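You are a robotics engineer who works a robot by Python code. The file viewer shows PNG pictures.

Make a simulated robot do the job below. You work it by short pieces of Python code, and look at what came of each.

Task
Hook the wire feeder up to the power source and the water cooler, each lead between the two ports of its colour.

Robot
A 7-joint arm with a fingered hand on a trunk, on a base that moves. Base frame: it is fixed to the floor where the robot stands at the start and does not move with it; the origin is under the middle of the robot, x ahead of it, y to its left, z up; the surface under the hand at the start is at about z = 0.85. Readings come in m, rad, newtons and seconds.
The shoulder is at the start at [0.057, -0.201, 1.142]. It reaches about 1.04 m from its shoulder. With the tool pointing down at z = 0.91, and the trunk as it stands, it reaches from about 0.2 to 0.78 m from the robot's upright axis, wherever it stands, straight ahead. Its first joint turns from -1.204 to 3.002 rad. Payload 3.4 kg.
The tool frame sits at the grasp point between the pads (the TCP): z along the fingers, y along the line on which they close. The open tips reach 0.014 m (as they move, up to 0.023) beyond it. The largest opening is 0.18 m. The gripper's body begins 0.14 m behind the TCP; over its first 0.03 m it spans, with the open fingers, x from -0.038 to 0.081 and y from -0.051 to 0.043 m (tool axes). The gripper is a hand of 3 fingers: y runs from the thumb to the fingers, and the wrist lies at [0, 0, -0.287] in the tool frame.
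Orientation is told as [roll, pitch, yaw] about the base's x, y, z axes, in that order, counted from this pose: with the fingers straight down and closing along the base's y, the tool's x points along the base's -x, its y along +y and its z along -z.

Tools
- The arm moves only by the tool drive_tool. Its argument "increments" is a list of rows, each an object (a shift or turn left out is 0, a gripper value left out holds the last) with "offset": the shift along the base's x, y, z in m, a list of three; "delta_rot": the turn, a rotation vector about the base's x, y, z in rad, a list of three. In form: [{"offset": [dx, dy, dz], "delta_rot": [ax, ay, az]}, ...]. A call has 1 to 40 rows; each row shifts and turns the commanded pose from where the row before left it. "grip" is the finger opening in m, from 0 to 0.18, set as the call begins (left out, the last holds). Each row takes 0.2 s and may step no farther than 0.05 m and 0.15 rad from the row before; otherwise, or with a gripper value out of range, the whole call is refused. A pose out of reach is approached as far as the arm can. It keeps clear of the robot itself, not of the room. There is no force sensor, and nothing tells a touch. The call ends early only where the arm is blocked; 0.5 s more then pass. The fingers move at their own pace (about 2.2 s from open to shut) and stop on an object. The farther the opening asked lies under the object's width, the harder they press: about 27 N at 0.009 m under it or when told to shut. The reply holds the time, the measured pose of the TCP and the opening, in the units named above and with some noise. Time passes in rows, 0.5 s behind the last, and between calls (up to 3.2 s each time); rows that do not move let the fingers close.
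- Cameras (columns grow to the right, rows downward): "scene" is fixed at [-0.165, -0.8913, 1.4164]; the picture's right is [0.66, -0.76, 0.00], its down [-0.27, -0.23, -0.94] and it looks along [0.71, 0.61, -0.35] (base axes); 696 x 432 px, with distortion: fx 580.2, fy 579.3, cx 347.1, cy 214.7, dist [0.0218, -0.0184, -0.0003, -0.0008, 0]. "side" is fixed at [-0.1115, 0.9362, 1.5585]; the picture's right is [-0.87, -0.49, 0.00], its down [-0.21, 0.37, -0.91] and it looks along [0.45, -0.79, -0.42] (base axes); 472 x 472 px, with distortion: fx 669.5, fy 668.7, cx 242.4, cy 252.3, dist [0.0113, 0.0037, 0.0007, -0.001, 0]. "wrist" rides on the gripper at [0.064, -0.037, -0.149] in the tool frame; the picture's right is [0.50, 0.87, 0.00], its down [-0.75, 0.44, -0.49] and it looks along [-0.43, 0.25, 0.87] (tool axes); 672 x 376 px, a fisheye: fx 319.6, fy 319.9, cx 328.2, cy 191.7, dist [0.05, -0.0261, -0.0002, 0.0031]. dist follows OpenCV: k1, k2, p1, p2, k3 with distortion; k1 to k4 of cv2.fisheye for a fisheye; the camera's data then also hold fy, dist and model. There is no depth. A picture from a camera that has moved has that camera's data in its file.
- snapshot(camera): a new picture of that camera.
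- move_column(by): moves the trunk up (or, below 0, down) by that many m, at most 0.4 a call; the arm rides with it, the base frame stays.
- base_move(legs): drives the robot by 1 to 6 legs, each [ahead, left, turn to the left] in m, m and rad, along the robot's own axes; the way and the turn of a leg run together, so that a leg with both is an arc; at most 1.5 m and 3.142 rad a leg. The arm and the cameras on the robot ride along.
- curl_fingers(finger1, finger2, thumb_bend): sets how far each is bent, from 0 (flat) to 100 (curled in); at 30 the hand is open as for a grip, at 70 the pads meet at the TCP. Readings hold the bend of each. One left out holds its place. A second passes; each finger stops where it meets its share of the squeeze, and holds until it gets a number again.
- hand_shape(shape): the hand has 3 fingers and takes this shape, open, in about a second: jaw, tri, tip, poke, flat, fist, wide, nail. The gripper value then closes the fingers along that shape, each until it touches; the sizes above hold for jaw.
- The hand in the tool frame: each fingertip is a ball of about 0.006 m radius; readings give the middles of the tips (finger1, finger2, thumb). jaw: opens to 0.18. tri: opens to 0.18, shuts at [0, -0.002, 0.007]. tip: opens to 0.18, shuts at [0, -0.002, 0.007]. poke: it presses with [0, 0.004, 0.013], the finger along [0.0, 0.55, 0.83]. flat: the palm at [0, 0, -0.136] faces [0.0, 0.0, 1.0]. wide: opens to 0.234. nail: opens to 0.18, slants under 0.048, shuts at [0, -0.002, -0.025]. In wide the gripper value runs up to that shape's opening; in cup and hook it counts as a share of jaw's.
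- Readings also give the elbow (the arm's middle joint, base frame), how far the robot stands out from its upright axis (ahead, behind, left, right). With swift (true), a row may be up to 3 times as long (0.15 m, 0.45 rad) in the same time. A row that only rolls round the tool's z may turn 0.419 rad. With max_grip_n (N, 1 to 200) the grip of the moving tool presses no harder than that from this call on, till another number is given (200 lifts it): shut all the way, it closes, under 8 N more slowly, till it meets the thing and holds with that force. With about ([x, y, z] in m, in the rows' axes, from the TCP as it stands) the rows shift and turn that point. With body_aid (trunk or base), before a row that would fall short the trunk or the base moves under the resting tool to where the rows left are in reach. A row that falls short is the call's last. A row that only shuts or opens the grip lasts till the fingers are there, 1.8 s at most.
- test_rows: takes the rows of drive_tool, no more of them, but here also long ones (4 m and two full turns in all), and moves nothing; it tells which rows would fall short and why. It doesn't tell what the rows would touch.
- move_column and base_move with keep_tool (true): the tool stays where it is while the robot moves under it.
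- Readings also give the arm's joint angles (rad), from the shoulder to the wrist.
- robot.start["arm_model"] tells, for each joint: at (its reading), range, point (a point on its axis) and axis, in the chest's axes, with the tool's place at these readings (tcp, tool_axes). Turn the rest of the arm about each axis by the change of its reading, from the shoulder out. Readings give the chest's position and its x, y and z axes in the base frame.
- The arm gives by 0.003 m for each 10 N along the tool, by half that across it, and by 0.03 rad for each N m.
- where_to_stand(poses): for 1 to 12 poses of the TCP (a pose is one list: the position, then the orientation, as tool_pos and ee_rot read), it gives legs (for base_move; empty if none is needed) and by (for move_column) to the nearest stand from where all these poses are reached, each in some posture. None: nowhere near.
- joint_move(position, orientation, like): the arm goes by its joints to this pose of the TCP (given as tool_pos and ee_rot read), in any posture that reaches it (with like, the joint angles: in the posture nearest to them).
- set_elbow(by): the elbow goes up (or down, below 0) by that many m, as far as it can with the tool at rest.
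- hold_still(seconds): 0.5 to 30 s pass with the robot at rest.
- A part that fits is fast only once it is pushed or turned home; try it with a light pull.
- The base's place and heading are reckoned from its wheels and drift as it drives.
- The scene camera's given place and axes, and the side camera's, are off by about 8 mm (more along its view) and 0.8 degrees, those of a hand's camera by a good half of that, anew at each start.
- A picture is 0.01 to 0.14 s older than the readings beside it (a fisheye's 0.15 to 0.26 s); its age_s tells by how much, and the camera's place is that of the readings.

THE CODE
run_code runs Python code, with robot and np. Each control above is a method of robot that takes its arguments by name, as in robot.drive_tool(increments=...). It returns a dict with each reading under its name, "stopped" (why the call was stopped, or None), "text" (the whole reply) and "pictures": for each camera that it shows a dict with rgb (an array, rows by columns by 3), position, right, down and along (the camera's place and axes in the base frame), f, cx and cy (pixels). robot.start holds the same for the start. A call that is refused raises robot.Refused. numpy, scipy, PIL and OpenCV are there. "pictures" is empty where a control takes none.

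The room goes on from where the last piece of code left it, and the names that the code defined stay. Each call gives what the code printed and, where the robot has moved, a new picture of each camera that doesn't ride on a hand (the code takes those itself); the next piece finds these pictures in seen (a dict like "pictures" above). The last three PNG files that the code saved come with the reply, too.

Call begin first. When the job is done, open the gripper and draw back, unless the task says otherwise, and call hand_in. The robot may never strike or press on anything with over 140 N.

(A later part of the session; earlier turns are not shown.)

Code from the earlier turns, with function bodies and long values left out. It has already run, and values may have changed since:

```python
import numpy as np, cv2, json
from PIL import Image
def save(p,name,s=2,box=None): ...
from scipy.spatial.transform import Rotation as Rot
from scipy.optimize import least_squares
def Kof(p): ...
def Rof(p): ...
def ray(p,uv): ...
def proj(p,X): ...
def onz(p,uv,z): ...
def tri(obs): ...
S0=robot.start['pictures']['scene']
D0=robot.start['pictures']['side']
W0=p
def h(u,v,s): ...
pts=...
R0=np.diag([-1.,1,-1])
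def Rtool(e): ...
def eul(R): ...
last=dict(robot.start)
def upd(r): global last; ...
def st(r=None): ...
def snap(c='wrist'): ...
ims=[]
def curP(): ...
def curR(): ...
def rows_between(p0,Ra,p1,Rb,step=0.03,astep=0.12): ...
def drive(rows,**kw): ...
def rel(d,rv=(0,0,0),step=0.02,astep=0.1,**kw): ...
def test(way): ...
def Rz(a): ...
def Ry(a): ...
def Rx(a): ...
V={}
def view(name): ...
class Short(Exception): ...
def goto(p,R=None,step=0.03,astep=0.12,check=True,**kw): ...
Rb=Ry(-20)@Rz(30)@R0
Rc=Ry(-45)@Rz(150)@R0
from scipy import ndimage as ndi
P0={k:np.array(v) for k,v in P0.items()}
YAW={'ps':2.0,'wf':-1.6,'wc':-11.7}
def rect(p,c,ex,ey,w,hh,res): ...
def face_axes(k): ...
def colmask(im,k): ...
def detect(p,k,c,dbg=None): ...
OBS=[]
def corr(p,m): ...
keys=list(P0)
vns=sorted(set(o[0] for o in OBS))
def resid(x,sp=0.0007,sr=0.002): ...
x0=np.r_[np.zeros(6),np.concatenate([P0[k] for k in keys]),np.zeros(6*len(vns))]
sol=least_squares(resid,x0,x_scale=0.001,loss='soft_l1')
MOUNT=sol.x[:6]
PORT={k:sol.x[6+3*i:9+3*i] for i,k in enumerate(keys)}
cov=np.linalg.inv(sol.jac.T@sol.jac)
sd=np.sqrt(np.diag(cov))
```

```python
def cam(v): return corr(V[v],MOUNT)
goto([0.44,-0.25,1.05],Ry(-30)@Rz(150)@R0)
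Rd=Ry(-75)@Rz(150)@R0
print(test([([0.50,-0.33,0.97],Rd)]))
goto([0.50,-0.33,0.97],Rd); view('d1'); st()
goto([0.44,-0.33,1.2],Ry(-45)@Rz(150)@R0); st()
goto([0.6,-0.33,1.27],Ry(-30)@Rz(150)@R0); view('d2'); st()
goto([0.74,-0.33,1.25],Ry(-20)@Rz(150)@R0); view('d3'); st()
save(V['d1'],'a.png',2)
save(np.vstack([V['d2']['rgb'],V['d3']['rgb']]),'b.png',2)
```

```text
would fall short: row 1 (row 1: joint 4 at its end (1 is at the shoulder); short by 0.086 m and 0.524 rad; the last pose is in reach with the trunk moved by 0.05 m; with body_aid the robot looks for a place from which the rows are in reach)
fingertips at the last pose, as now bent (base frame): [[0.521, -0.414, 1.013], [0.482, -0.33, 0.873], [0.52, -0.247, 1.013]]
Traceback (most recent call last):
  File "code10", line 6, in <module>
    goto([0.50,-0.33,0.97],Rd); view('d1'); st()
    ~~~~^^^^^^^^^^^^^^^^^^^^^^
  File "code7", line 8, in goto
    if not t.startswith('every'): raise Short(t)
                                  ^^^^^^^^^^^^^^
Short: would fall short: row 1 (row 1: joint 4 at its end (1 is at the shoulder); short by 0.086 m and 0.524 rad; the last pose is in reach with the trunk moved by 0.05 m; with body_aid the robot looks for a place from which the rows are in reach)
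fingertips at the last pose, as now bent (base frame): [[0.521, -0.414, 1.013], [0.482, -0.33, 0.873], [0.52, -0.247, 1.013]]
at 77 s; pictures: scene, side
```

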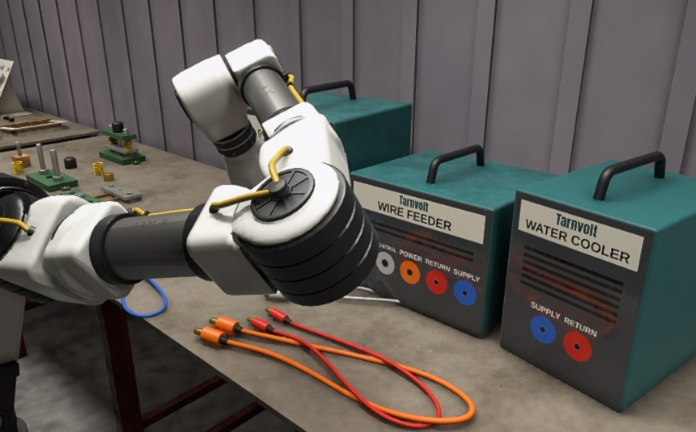

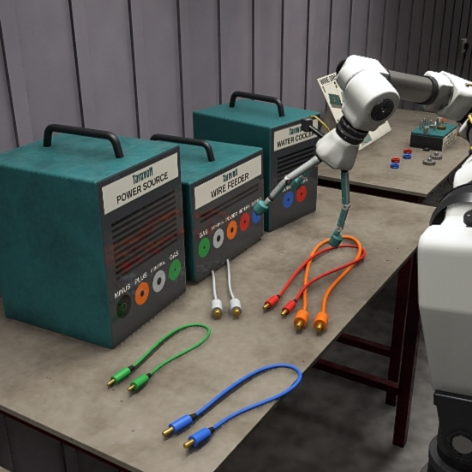

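```python
def avg_snap(c,n=6):
    ps=[snap(c) for i in range(n)]; q=dict(ps[0]); q['rgb']=np.mean([a['rgb'].astype(float) for a in ps],0).round().astype(np.uint8); return q
# extra points from wrist views
ex={'red_tip1':[('c3',(405,652)),('c4',(879,1406-752)),('b2',(946,1046-752))],'red_tip2':[('c3',(409,556)),('c4',(883,1310-752)),('b2',(853,1072-752)),('a3',(328,18))],
'grn_tip1':[('a1',(701,456)),('w0',(871,402))],'grn_tip2':[('a1',(649,507)),('a4',(1154,1087-752))],
'blu_tip1':[('a1',(935,326)),('c4',(90,1357-752)),('a3',(1275,168))],
'ps_bl':[('a1',(436,514)),('a3',(829,408)),('b1',(647,509)),('c4',(366,961-752))],'ps_br':[('a3',(383,350)),('b1',(387,183)),('c4',(841,937-752))],
'wf_bl':[('c3',(519,175)),('b2',(507,1107-752)),('a4',(411,1104-752))],'wf_br':[('c2',(798,914-752)),('c1',(434,140)),('b4',(539,1170-752))],
'wc_bl':[('c1',(500,134)),('c2',(861,915-752)),('b4',(506,1125-752)),('b3',(331,78))],'wc_br':[('c1',(882,203)),('c2',(1166,1008-752)),('b4',(341,793-752))]}
EX={}
for k,o in ex.items():
    EX[k],e=tri([(cam(v),h(*uv,2)) for v,uv in o]); print(k,EX[k],e)
pts['blu_tip1']=(None,(409,1087),None)
pts['wc_bl']=((1000,691),(675,579),None); pts['wc_br']=((1241,824),(789,526),None); pts['wf_br']=((963,674),(660,588),None)
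XM={}
for name,p,idx,s in (('scene',S0,0,2),('side',D0,1,2.5)):
    O=[(PORT[k],h(*pts[k][idx],s)) for k in PORT]+[(EX[k],h(*pts[k][idx],s)) for k in EX if k in pts and pts[k][idx]]
    f=lambda m: np.r_[np.concatenate([(proj(corr(p,m),X)-uv)/0.5 for X,uv in O]),m[:3]/0.008,m[3:]/0.014]
    so=least_squares(f,np.zeros(6),x_scale=0.001,loss='soft_l1'); XM[name]=so.x; print(name,so.x,np.round(so.fun[:-6]*0.5,1))
Sc=corr(S0,XM['scene']);Dc=corr(D0,XM['side'])
S1=corr(V_s if False else robot.start['pictures']['scene'],XM['scene'])
for k,a,b in [('wf_tl',(700,346),(478,462)),('wf_tr',(986,418),(657,371)),('wc_tr',(1308,461),(799,281)),('ps_tr',(668,247),(447,364)),('wf_h_front',(861,364),(529,402)),('wc_h_front',(1197,398),(703,290))]:
    print(k,*tri([(Sc,h(*a,2)),(Dc,h(*b,2.5))]))
```

```text
red_tip1 [ 0.4171 -0.1413  0.8608] [1.2, 0.8, 0.5]
red_tip2 [ 0.4609 -0.1422  0.861 ] [1.3, 1.8, 0.4, 1.8]
grn_tip1 [0.5258 0.2253 0.8652] [0.4, 0.2]
grn_tip2 [0.5263 0.2019 0.8944] [17.9, 15.6]
blu_tip1 [0.4115 0.2856 0.8587] [1.0, 0.5, 1.2]
ps_bl [0.6476 0.1234 0.8516] [0.7, 0.9, 0.4, 0.2]
ps_br [ 0.6593 -0.1417  0.8522] [0.5, 0.6, 0.5]
wf_bl [ 0.6611 -0.1795  0.8498] [1.8, 0.9, 1.0]
wf_br [ 0.6481 -0.4939  0.8554] [1.5, 1.1, 1.2]
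wc_bl [ 0.651  -0.531   0.8524] [1.2, 0.7, 0.2, 0.9]
wc_br [ 0.6107 -0.7435  0.8491] [1.1, 0.4, 0.9]
scene [ 0.0014 -0.0119 -0.0077 -0.0129 -0.0018  0.0079] [ -0.2   0.4   0.2   0.3   0.2   0.6  -0.2   0.1  -0.1   0.1  -0.3  -0.1   0.2  -0.3  -0.3  -0.2  -0.1  -0.1  -0.1   0.2   0.3  -0.1   0.4  -0.4
   0.1  -0.1 -13.7  -5.4  -0.    0.3   0.3   0.3  -1.1  -0.3   0.3  -0.3   0.7   1.2]
side [-0.0038  0.0125 -0.0001  0.0074 -0.0042  0.008 ] [  0.   -0.    0.2   0.1  -0.    0.3   0.1  -0.    0.1   0.1   0.1  -0.1   0.4  -0.1   0.1  -0.1   0.4  -0.    0.2  -0.4  -0.6  -1.7   0.    0.6
  -0.1   0.2  26.9 -16.1  -0.6   0.3   0.3   1.   -0.8  -0.8  -0.2   0.5  -0.7   0.1  -0.2   0.1]
wf_tl [ 0.6593 -0.1814  1.0909] [1.5, 1.4]
wf_tr [ 0.6525 -0.4936  1.0933] [1.3, 0.9]
wc_tr [ 0.6079 -0.7396  1.1375] [0.6, 0.3]
ps_tr [ 0.6584 -0.1427  1.1851] [1.0, 0.9]
wf_h_front [ 0.7057 -0.3386  1.0944] [0.9, 0.7]
wc_h_front [ 0.6778 -0.6458  1.1395] [0.6, 0.3]
at 77 s; pictures: none, as the robot has not moved
```

```python
del EX['grn_tip2']
goto([0.46,-0.33,1.28],Ry(-30)@Rz(150)@R0); st()
goto([0.62,-0.33,1.31],Ry(-30)@Rz(150)@R0); view('d2'); st()
goto([0.78,-0.33,1.29],Ry(-25)@Rz(150)@R0); view('d3'); st()
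save(np.vstack([V['d2']['rgb'],V['d3']['rgb']]),'b.png',2)
```

```text
t 80.1 pos [0.4615, -0.331, 1.2778] rot [-0.278, 0.448, 2.554] open 0.1797 bend [30.0, 30.0, 30.0] 
 tips [[0.0837, 0.0468, 0.008], [-0.083, 0.0481, 0.0072], [-0.0002, -0.0961, 0.0068]] 
 q [2.723, 1.157, -1.677, 1.728, -1.312, 1.894, -0.452] elbow [0.1521, -0.5432, 1.3002]
t 82.4 pos [0.6176, -0.3294, 1.3122] rot [-0.278, 0.446, 2.555] open 0.1797 bend [30.0, 30.0, 30.0] 
 tips [[0.0837, 0.0468, 0.008], [-0.083, 0.0481, 0.0072], [-0.0002, -0.0961, 0.0068]] 
 q [2.592, 0.874, -1.756, 1.236, -1.386, 1.747, -0.695] elbow [0.2321, -0.4764, 1.3495]
t 84.8 pos [0.7817, -0.3315, 1.2909] rot [-0.228, 0.375, 2.568] open 0.1797 bend [30.0, 30.0, 30.0] 
 tips [[0.0837, 0.0468, 0.008], [-0.083, 0.0481, 0.0072], [-0.0002, -0.0961, 0.0068]] 
 q [2.328, 0.363, -1.782, 0.225, -1.398, 1.716, -1.187] elbow [0.3605, -0.309, 1.3564]
at 85 s; pictures: scene, side, b.png
```

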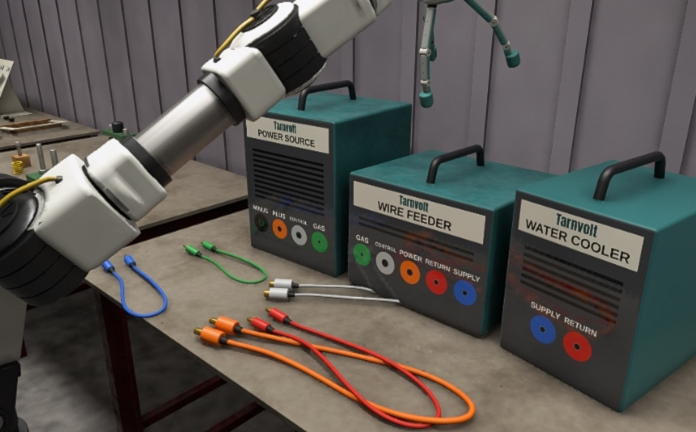

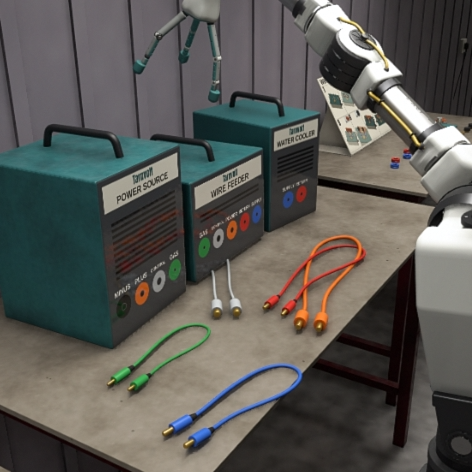

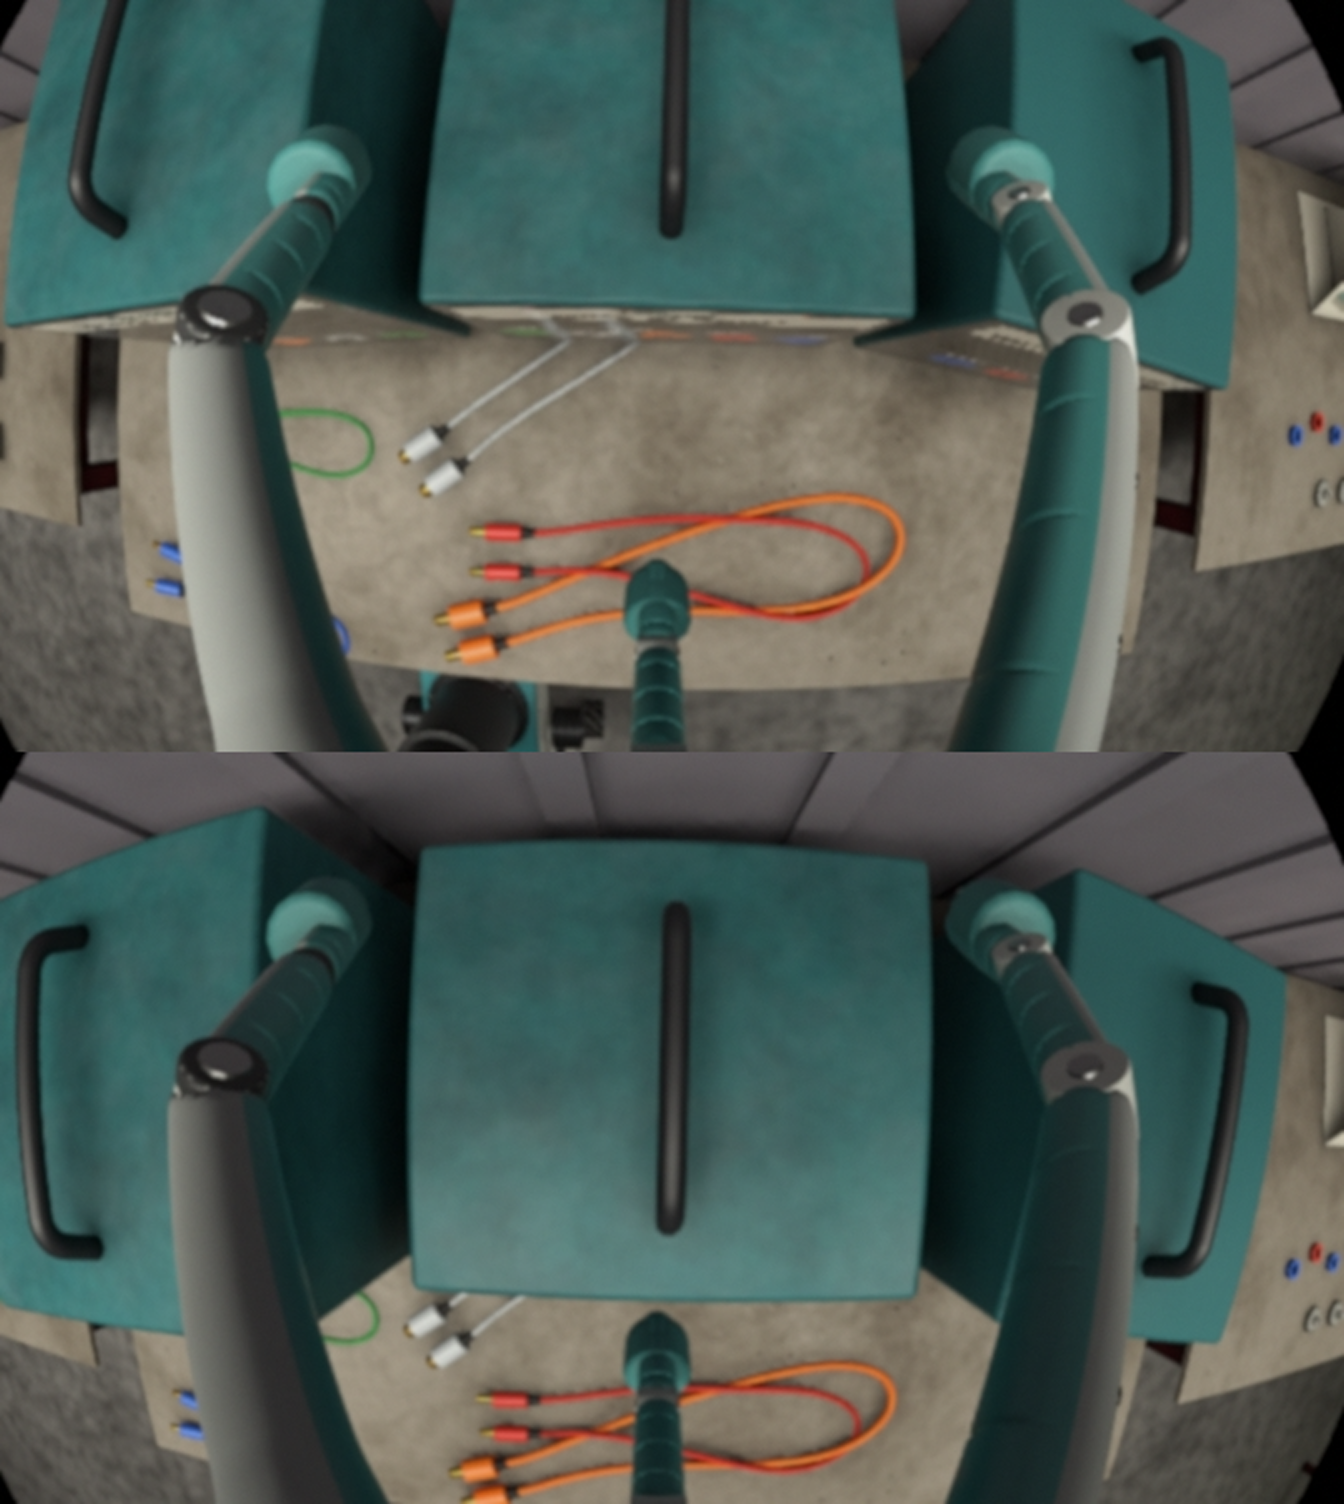

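```python
goto([0.76,-0.45,1.29],Ry(-25)@Rz(150)@R0); view('d4')
goto([0.76,-0.2,1.32],Ry(-25)@Rz(150)@R0); view('d5')
goto([0.5,-0.25,1.31],Ry(-25)@Rz(150)@R0)
save(np.vstack([V['d4']['rgb'],V['d5']['rgb']]),'b.png',2)
ims=[rect(cam(v),[0.8,-0.34,1.092],[0,-1,0],[-1,0,0],0.42,0.42,0.0008)[0] for v in('d3','d4','d5')]
save(np.hstack(ims),'a.png',1)
```

```text
Traceback (most recent call last):
  File "code13", line 2, in <module>
    goto([0.76,-0.45,1.29],Ry(-25)@Rz(150)@R0); view('d4')
    ~~~~^^^^^^^^^^^^^^^^^^^^^^^^^^^^^^^^^^^^^^
  File "code7", line 8, in goto
    if not t.startswith('every'): raise Short(t)
                                  ^^^^^^^^^^^^^^
Short: would fall short: row 1 (row 1: joint 3, 4 at its end (1 is at the shoulder); short by 0.03 m and 0.0 rad; another posture of the arm reaches the last pose; with body_aid the robot looks for a place from which the rows are in reach)
fingertips at the last pose, as now bent (base frame): [[0.808, -0.532, 1.301], [0.675, -0.448, 1.241], [0.806, -0.365, 1.302]]
at 85 s; pictures: scene, side
```

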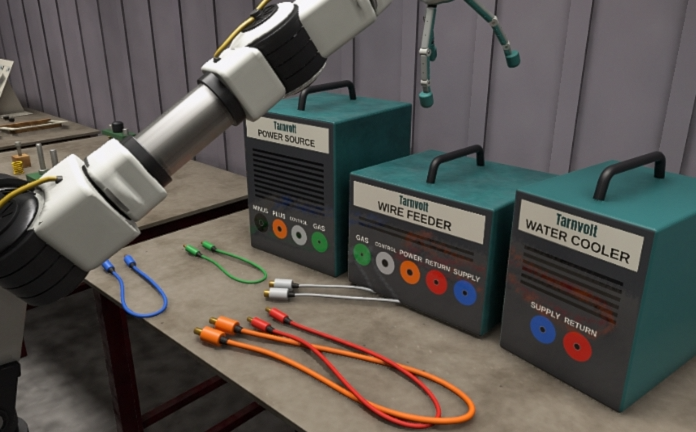

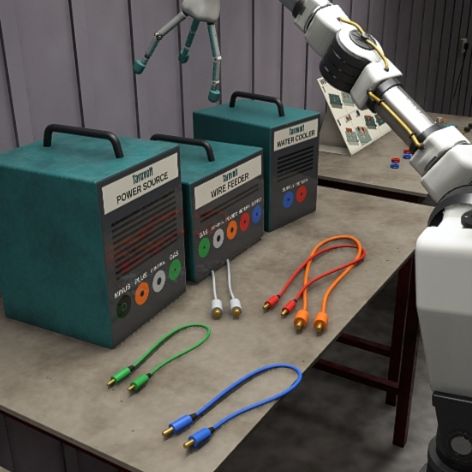

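```python
goto([0.72,-0.44,1.30],Ry(-35)@Rz(150)@R0); view('d4')
goto([0.72,-0.22,1.32],Ry(-35)@Rz(150)@R0); view('d5')
goto([0.5,-0.25,1.31],Ry(-25)@Rz(150)@R0)
save(np.vstack([V['d4']['rgb'],V['d5']['rgb']]),'b.png',2)
ims=[rect(cam(v),[0.8,-0.34,1.092],[0,-1,0],[-1,0,0],0.42,0.42,0.0008)[0] for v in('d3','d4','d5')]
save(np.hstack(ims),'a.png',1)
```

```text
goto err 0.0042 0.007 None
at 92 s; pictures: scene, side, b.png, a.png
```

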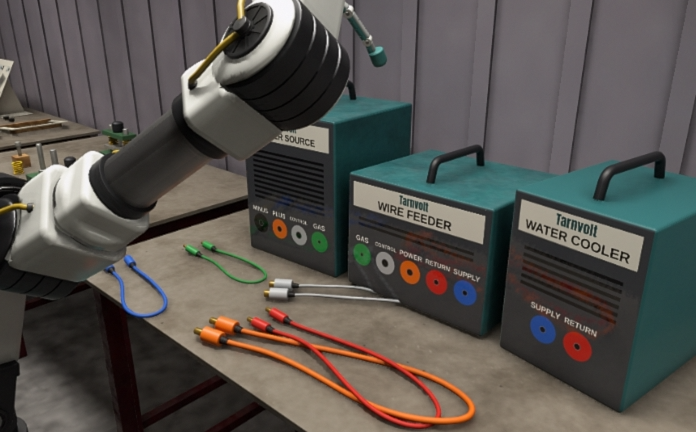

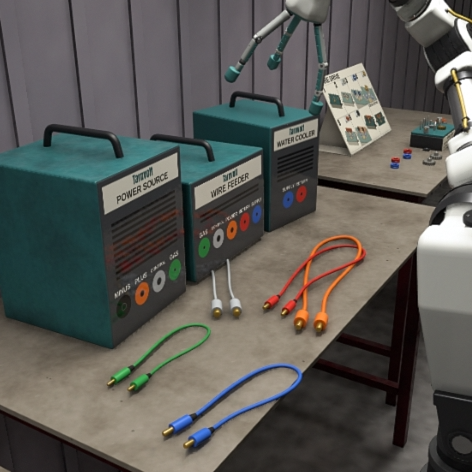

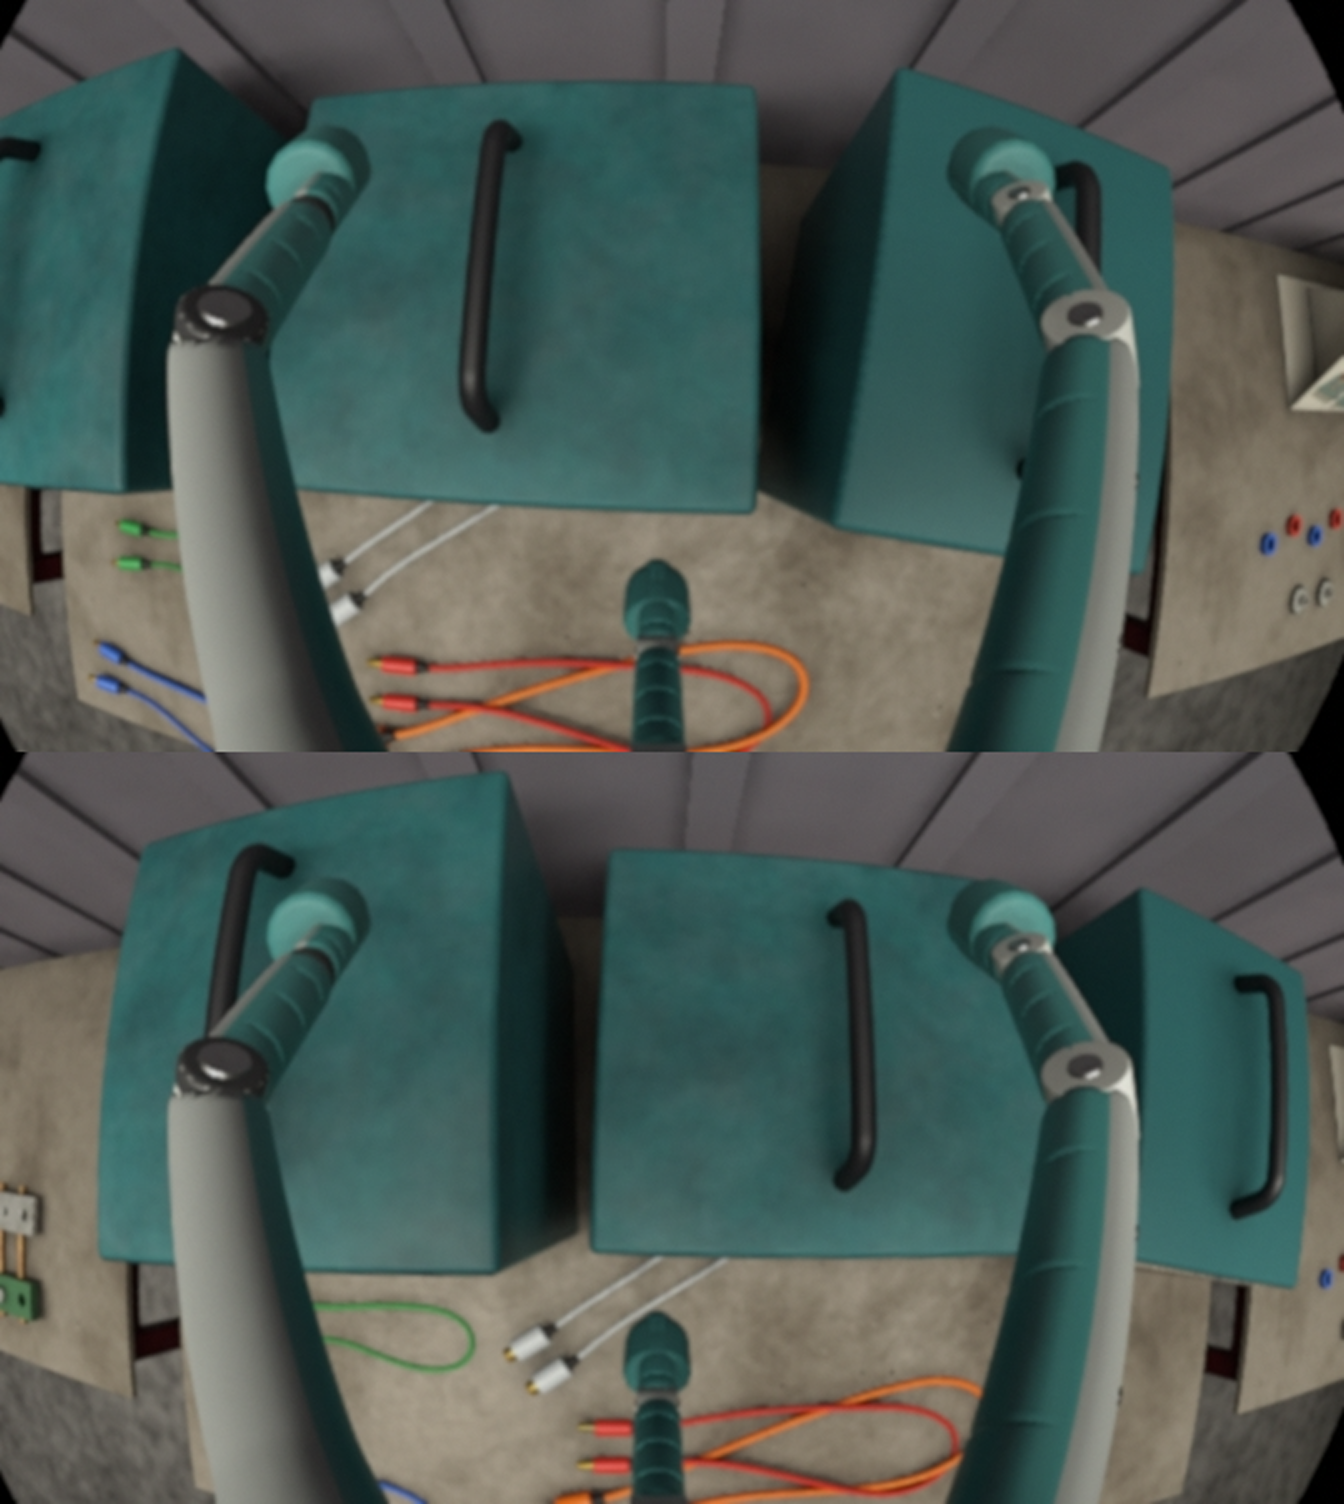

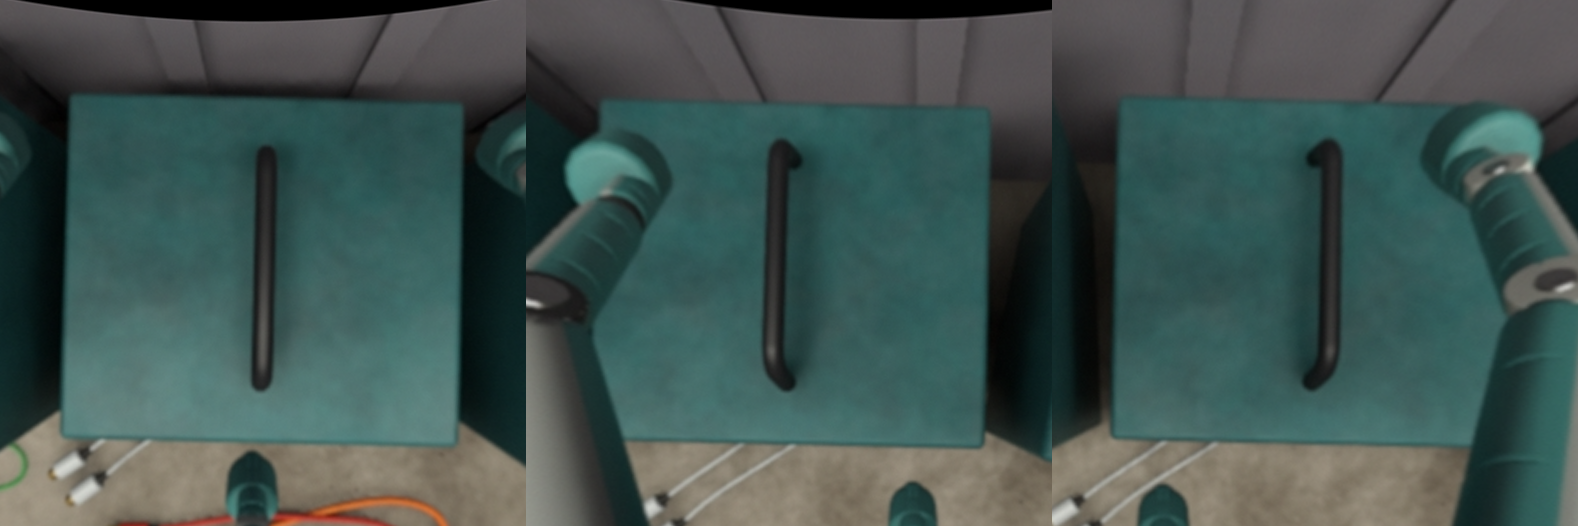

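```python
TZ=0.851
def topmap(p,xr,yr,z,res=0.0005,grid=0.05,name=None,marks=()):
    c=[(xr[0]+xr[1])/2,(yr[0]+yr[1])/2,z]
    im,X=rect(p,c,[0,-1,0],[-1,0,0],yr[1]-yr[0],xr[1]-xr[0],res)
    im=im.copy()
    if grid:
        for x in np.arange(np.ceil(xr[0]/grid-1e-6)*grid,xr[1],grid):
            r=int(round((xr[1]-x)/res)); cv2.line(im,(0,r),(12,r),(255,255,0),1); cv2.putText(im,f'{x:.2f}',(14,r+4),0,0.4,(255,255,0),1)
            for y in np.arange(np.ceil(yr[0]/grid-1e-6)*grid,yr[1],grid):
                cv2.drawMarker(im,(int(round((yr[1]-y)/res)),r),(255,255,0),0,5,1)
        for y in np.arange(np.ceil(yr[0]/grid-1e-6)*grid,yr[1],grid):
            cc=int(round((yr[1]-y)/res)); cv2.putText(im,f'{y:.2f}',(cc-16,12),0,0.4,(255,255,0),1)
    for m in marks: cv2.drawMarker(im,(int(round((yr[1]-m[1])/res)),int(round((xr[1]-m[0])/res))),(255,0,255),1,7,1)
    if name: Image.fromarray(im).save(name)
    return im
print('rear table edge',onz(cam('d4'),h(785,165,2),TZ),onz(cam('d5'),h(585,916-752,2),TZ),onz(cam('d5'),h(50,960-752,2),TZ),onz(cam('d4'),h(1250,243,2),TZ))
print('front edge',onz(cam('d2'),h(750,688,2),TZ),onz(cam('d2'),h(133,609,2),TZ),onz(cam('d2'),h(1130,652,2),TZ))
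a=topmap(cam('c3'),(0.33,0.6),(-0.26,-0.04),0.862,0.00025,0.02)
b=topmap(cam('a1'),(0.33,0.6),(0.1,0.32),0.860,0.00025,0.02)
Image.fromarray(np.hstack([b,a])).save('a.png')
topmap(cam('d2'),(0.22,0.72),(-0.75,0.0),0.857,0.0005,0.05,'b.png');
```

```text
rear table edge [ 0.9787 -0.5693  0.851 ] [ 0.994  -0.1398  0.851 ] [1.0165 0.6994 0.851 ] [ 0.9522 -1.2606  0.851 ]
front edge [ 0.2879 -0.4308  0.851 ] [0.3117 0.3539 0.851 ] [ 0.2724 -0.9351  0.851 ]
at 92 s; pictures: a.png, b.png
```

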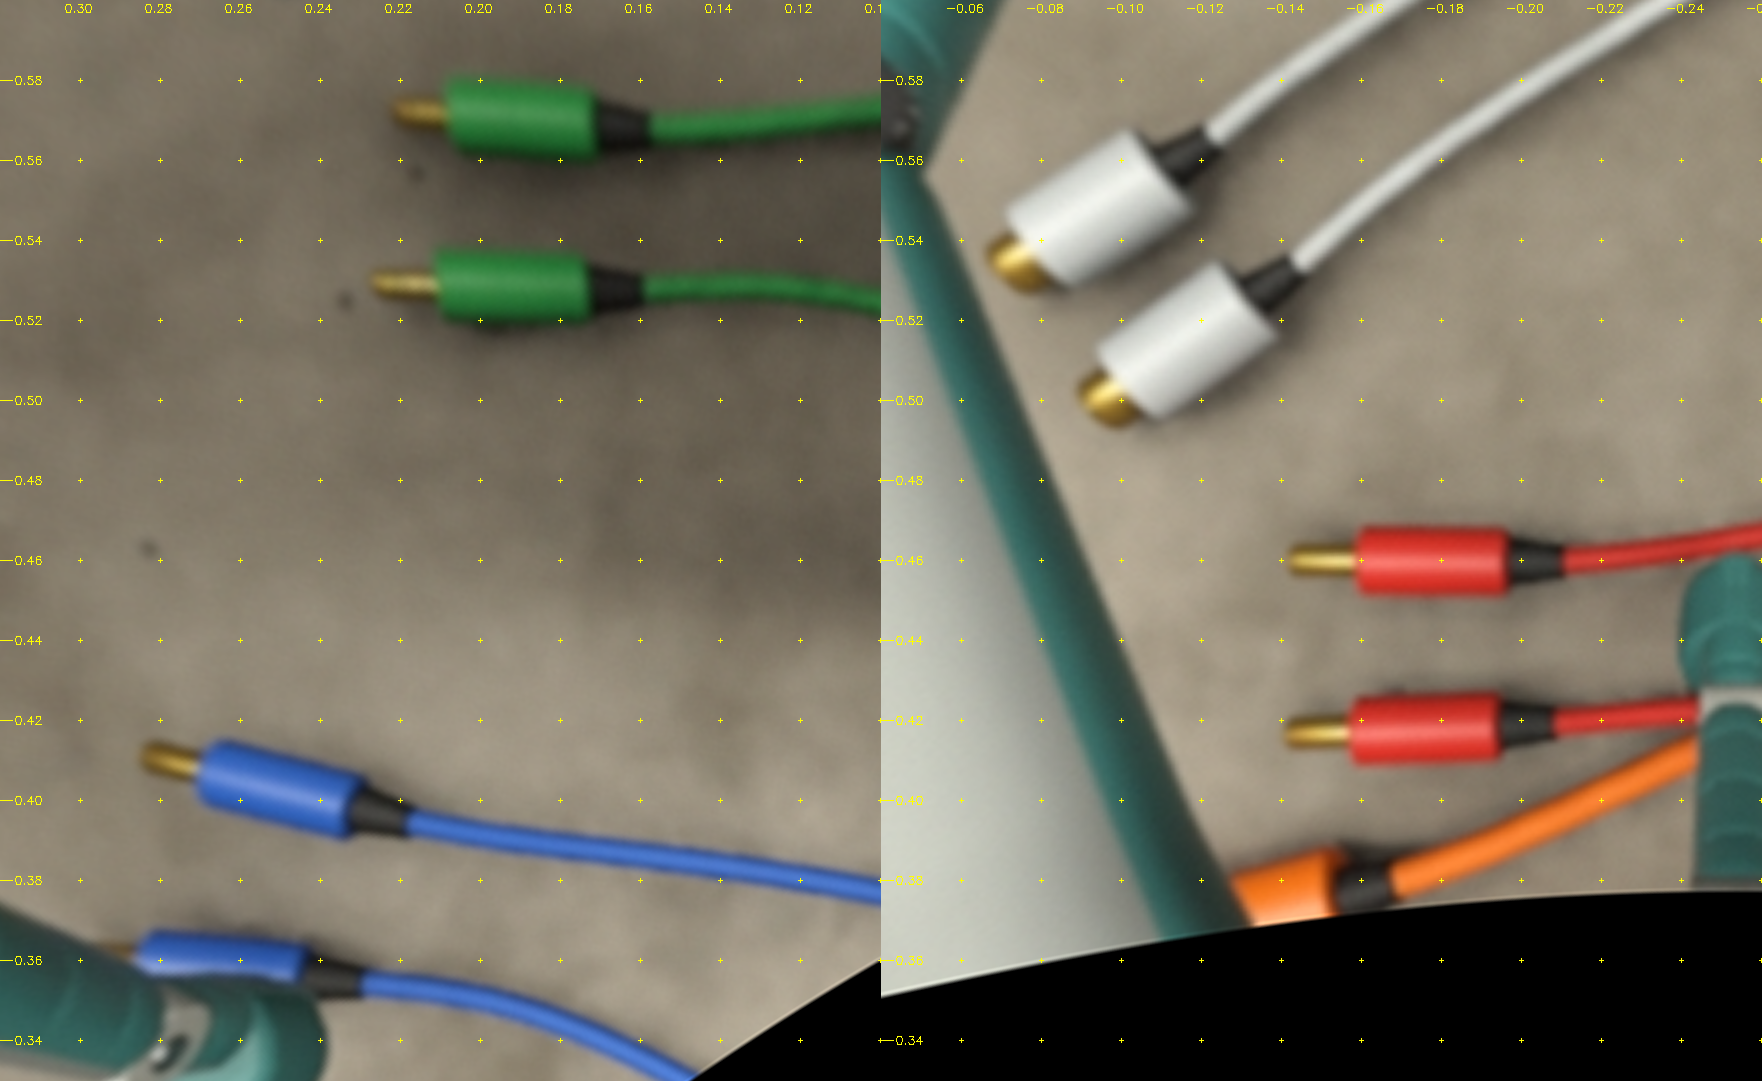

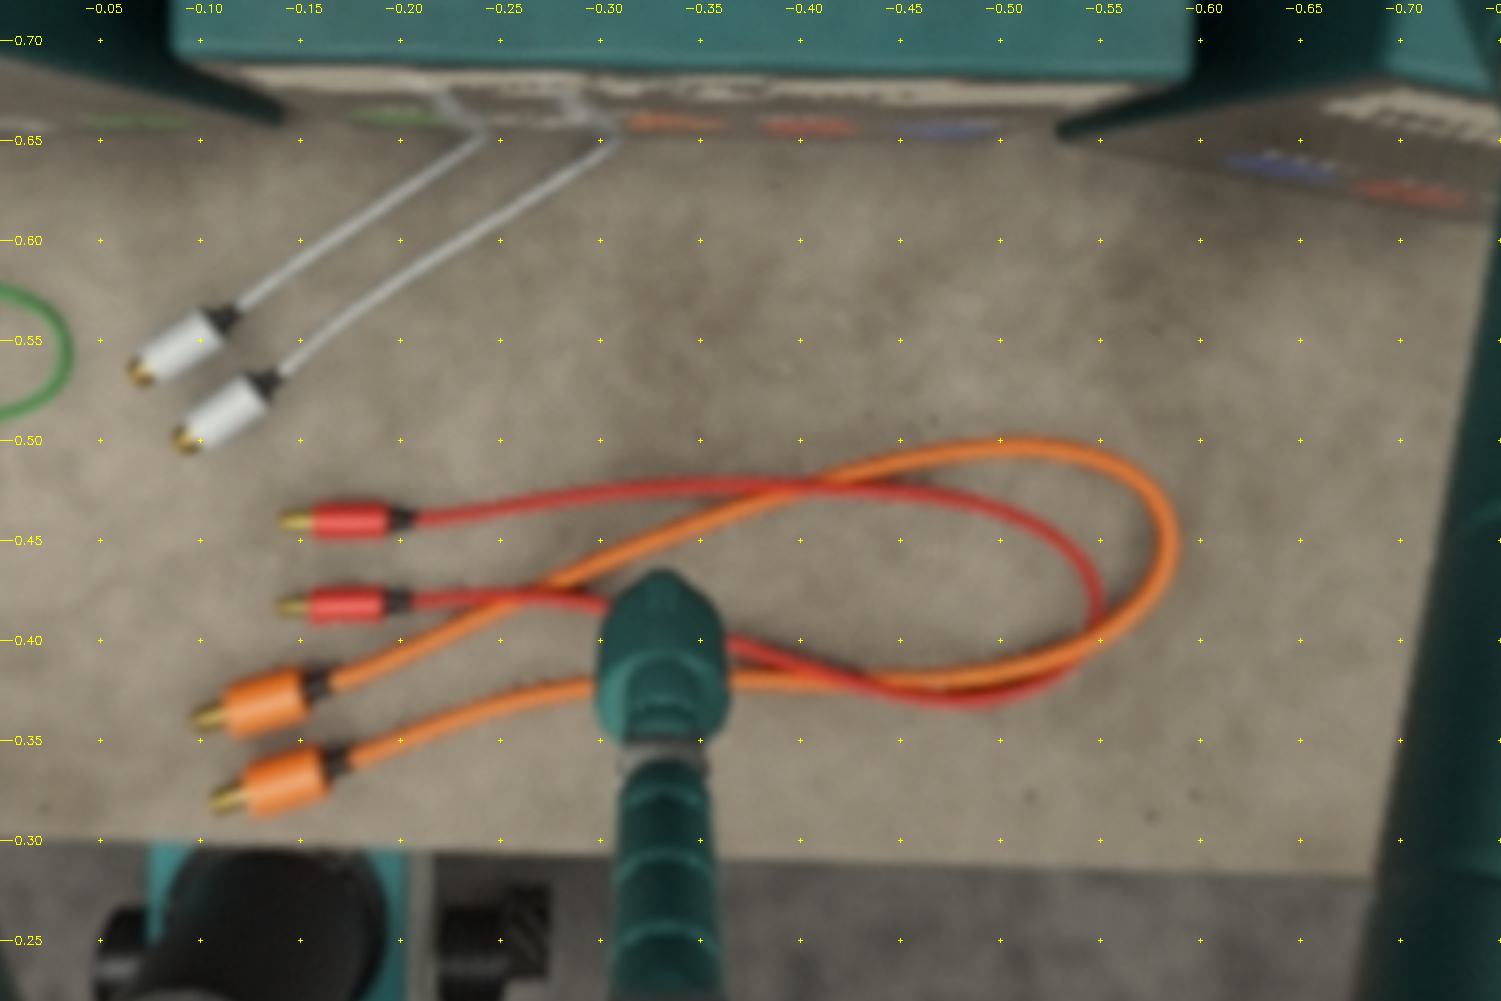

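```python
goto([0.42,-0.05,1.2],Rz(60)@R0)
ims=[]
for b in (0,15,30,45,60,70,80,90,100):
    r=upd(robot.curl_fingers(finger2=b)); r=upd(robot.hold_still(seconds=1.0)); print(b,r['bend'],r['fingertips'][1],r['opening'])
    if b in(0,60,80,100): ims.append(snap('side')['rgb'][40:220,190:330])
for b in (50,60,65,70,75):
    r=upd(robot.curl_fingers(finger1=b,thumb_bend=b)); r=upd(robot.hold_still(seconds=1.0)); print(b,r['bend'],r['fingertips'],r['opening'])
    if b==65: ims.append(snap('side')['rgb'][40:220,190:330]); save(snap(),'b.png',2)
save(np.hstack(ims),'a.png',2.6)
print(r['text'])
```

```text
0 [30.0, 0.0, 30.0] [-0.1189, 0.0695, -0.0151] 0.1518
15 [30.0, 15.0, 30.0] [-0.103, 0.0597, -0.0021] 0.1518
30 [30.0, 30.0, 30.0] [-0.0838, 0.0491, 0.007] 0.1518
45 [30.0, 45.0, 30.0] [-0.0544, 0.0306, 0.0085] 0.1518
60 [30.0, 60.0, 30.0] [-0.0249, 0.0153, 0.0067] 0.1518
70 [30.0, 70.0, 30.0] [-0.0056, 0.0028, 0.0076] 0.1518
80 [30.0, 80.0, 30.0] [0.0183, -0.0109, -0.0136] 0.1518
90 [30.0, 90.0, 30.0] [0.0338, -0.0193, -0.0409] 0.1518
100 [30.0, 100.0, 30.0] [0.0386, -0.0225, -0.0702] 0.1518
50 [50.0, 100.0, 50.0] [[0.0452, 0.0258, 0.0069], [0.0386, -0.0225, -0.0702], [0.0002, -0.0502, 0.007]] 0.0741
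60 [60.0, 100.0, 60.0] [[0.0251, 0.0144, 0.0075], [0.0386, -0.0225, -0.0702], [0.0001, -0.0296, 0.0073]] 0.0352
65 [65.0, 100.0, 65.0] [[0.0154, 0.0081, 0.0078], [0.0386, -0.0225, -0.0702], [0.0004, -0.0182, 0.0071]] 0.0158
70 [70.0, 100.0, 70.0] [[0.0056, 0.0036, 0.0078], [0.0386, -0.0225, -0.0702], [0.0006, -0.0064, 0.0071]] 0.0
75 [71.0, 100.0, 72.0] [[0.0024, 0.0058, 0.0045], [0.0386, -0.0225, -0.0702], [-0.0002, -0.0014, 0.0043]] 0.0
time: 123.3
tool_pos: [0.4191, -0.0499, 1.2035]
ee_rot: [0.004, 0.002, 1.045]
opening: 0.0
shape: fingers
bend: [71.0, 100.0, 72.0]
fingertips: [[0.0024, 0.0058, 0.0045], [0.0386, -0.0225, -0.0702], [-0.0002, -0.0014, 0.0043]]
joint angles: [2.667, 0.513, -1.951, 1.625, -0.749, 1.702, 1.524]
elbow: [0.2653, -0.3673, 1.4239]
trunk travel left (down, up): [-0.25, 0.292]
robot x, y, heading: [-0.0002, 0.0023, -0.005]
stands out: [0.526, 0.255, 0.238, 0.45]
chest position: [0.0397, -0.0043, 1.1441]
chest axes: [[0.9919, 0.0004, -0.1268], [0.0, 1.0, 0.0033], [0.1268, -0.0033, 0.9919]]
at 123 s; pictures: scene, side, b.png, a.png
```

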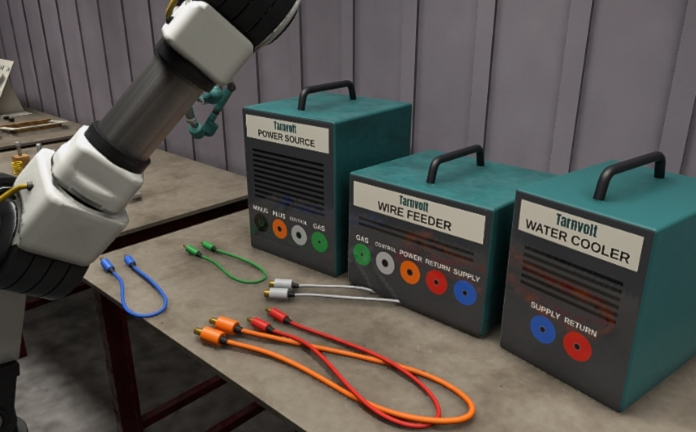

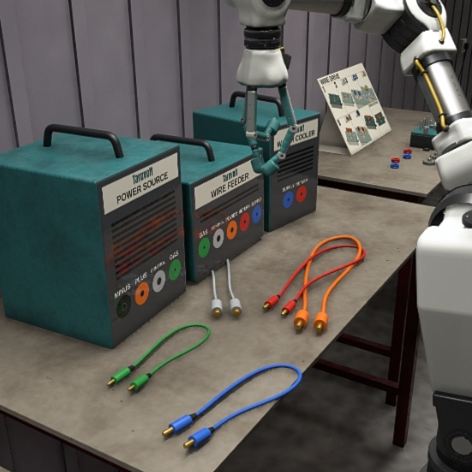

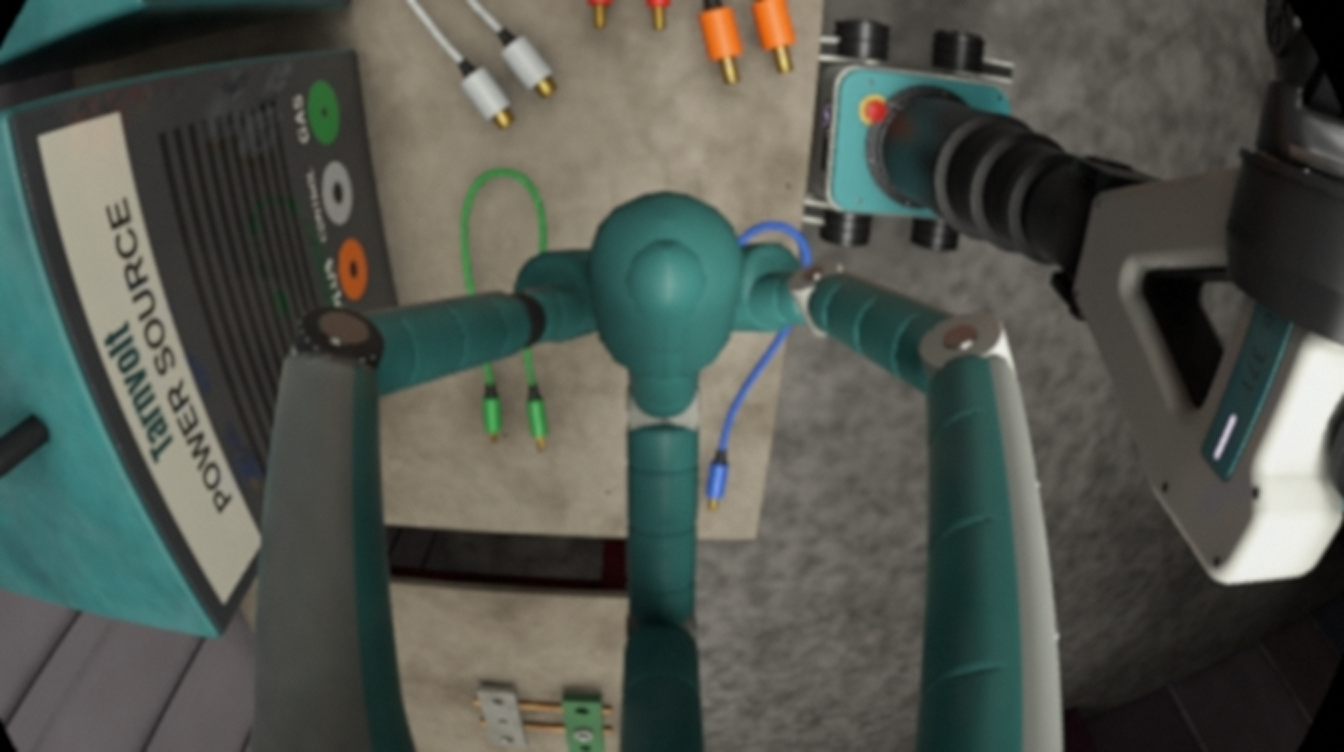

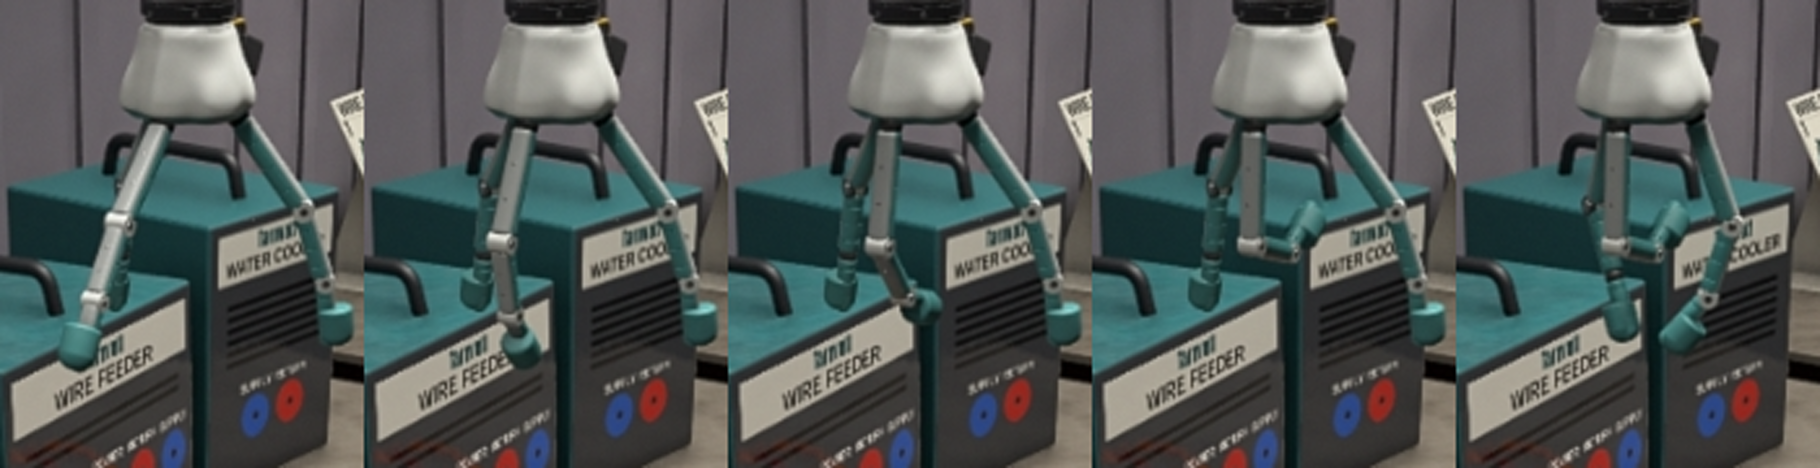

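```python
for k,p in V.items():
    print(k,(p['tR'].T@(p['position']-p['tp']))*1000, Rot.from_matrix(p['tR'].T@Rof(p)).as_rotvec()*1000)
for i in range(3):
    for d in (0.005,-0.005):
        rel([d,0,0]); a=curP(); e=last['ee_rot']; upd(robot.hold_still(seconds=0.5)); print(d,a,e,curP(),last['ee_rot'],snap()['position'],last['joint angles'])
```

```text
a1 [  64.4551  -36.845  -148.2842] [-463.9858 -267.8331 1021.7257]
a2 [  64.7566  -35.8527 -148.2567] [-467.0623 -270.6609 1024.1803]
a3 [  64.723   -35.9469 -148.2568] [-466.9778 -270.4506 1024.1724]
a4 [  61.8887  -35.7814 -147.9041] [-465.2329 -269.372  1023.4646]
b1 [  63.3572  -37.283  -148.5429] [-465.6775 -266.9581 1023.3983]
b2 [  62.1906  -37.1096 -148.0806] [-464.5555 -269.7157 1024.661 ]
b3 [  64.1007  -35.4962 -148.9985] [-464.7725 -270.9714 1024.7928]
b4 [  63.2736  -36.6635 -149.0572] [-464.7778 -269.3939 1023.2212]
c0 [  63.5111  -36.9176 -147.7755] [-465.7306 -271.4981 1023.2135]
c1 [  62.6795  -36.7813 -148.395 ] [-466.1704 -264.997  1025.6654]
c2 [  63.6882  -37.0134 -146.9812] [-467.6245 -268.751  1023.6767]
c3 [  63.9856  -37.4892 -149.8205] [-466.3201 -269.9924 1023.338 ]
c4 [  64.4457  -36.8888 -148.3138] [-468.2602 -269.6409 1021.8126]
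w0 [  65.2478  -36.5045 -147.8081] [-465.8513 -269.3152 1023.7442]
d2 [  63.7921  -37.976  -147.9816] [-464.9017 -269.5053 1021.6263]
d3 [  65.0968  -37.3254 -147.0681] [-466.3366 -272.4546 1021.7912]
d4 [  62.8755  -37.0349 -146.4366] [-466.1424 -270.6106 1021.6739]
d5 [  61.3214  -37.5948 -148.8533] [-465.5565 -270.1068 1024.8033]
0.005 [ 0.4238 -0.0521  1.2019] [0.004, 0.002, 1.045] [ 0.4236 -0.0521  1.202 ] [0.004, 0.002, 1.045] [ 0.4258 -0.126   1.3506] [2.66, 0.511, -1.953, 1.614, -0.756, 1.702, 1.517]
-0.005 [ 0.4199 -0.0521  1.2029] [0.002, -0.001, 1.049] [ 0.4198 -0.0523  1.2028] [0.004, -0.001, 1.045] [ 0.4213 -0.1263  1.3505] [2.663, 0.517, -1.95, 1.628, -0.752, 1.7, 1.524]
0.005 [ 0.4246 -0.0532  1.2023] [0.004, 0.0, 1.045] [ 0.4246 -0.0532  1.2023] [0.004, -0.001, 1.045] [ 0.4249 -0.1265  1.3507] [2.658, 0.513, -1.951, 1.614, -0.757, 1.703, 1.515]
-0.005 [ 0.4199 -0.0523  1.2024] [0.002, 0.0, 1.049] [ 0.4199 -0.0524  1.2024] [0.003, 0.0, 1.046] [ 0.4197 -0.1257  1.3502] [2.662, 0.517, -1.948, 1.628, -0.754, 1.7, 1.525]
0.005 [ 0.4251 -0.0524  1.2026] [0.003, 0.0, 1.046] [ 0.4253 -0.0523  1.2026] [0.003, 0.0, 1.046] [ 0.4253 -0.1254  1.3515] [2.656, 0.513, -1.95, 1.614, -0.759, 1.703, 1.517]
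-0.005 [ 0.4196 -0.051   1.2018] [0.002, 0.0, 1.048] [ 0.4191 -0.0513  1.2017] [0.003, 0.0, 1.047] [ 0.4191 -0.1258  1.3493] [2.66, 0.517, -1.946, 1.628, -0.754, 1.702, 1.527]
at 130 s; pictures: scene, side
```

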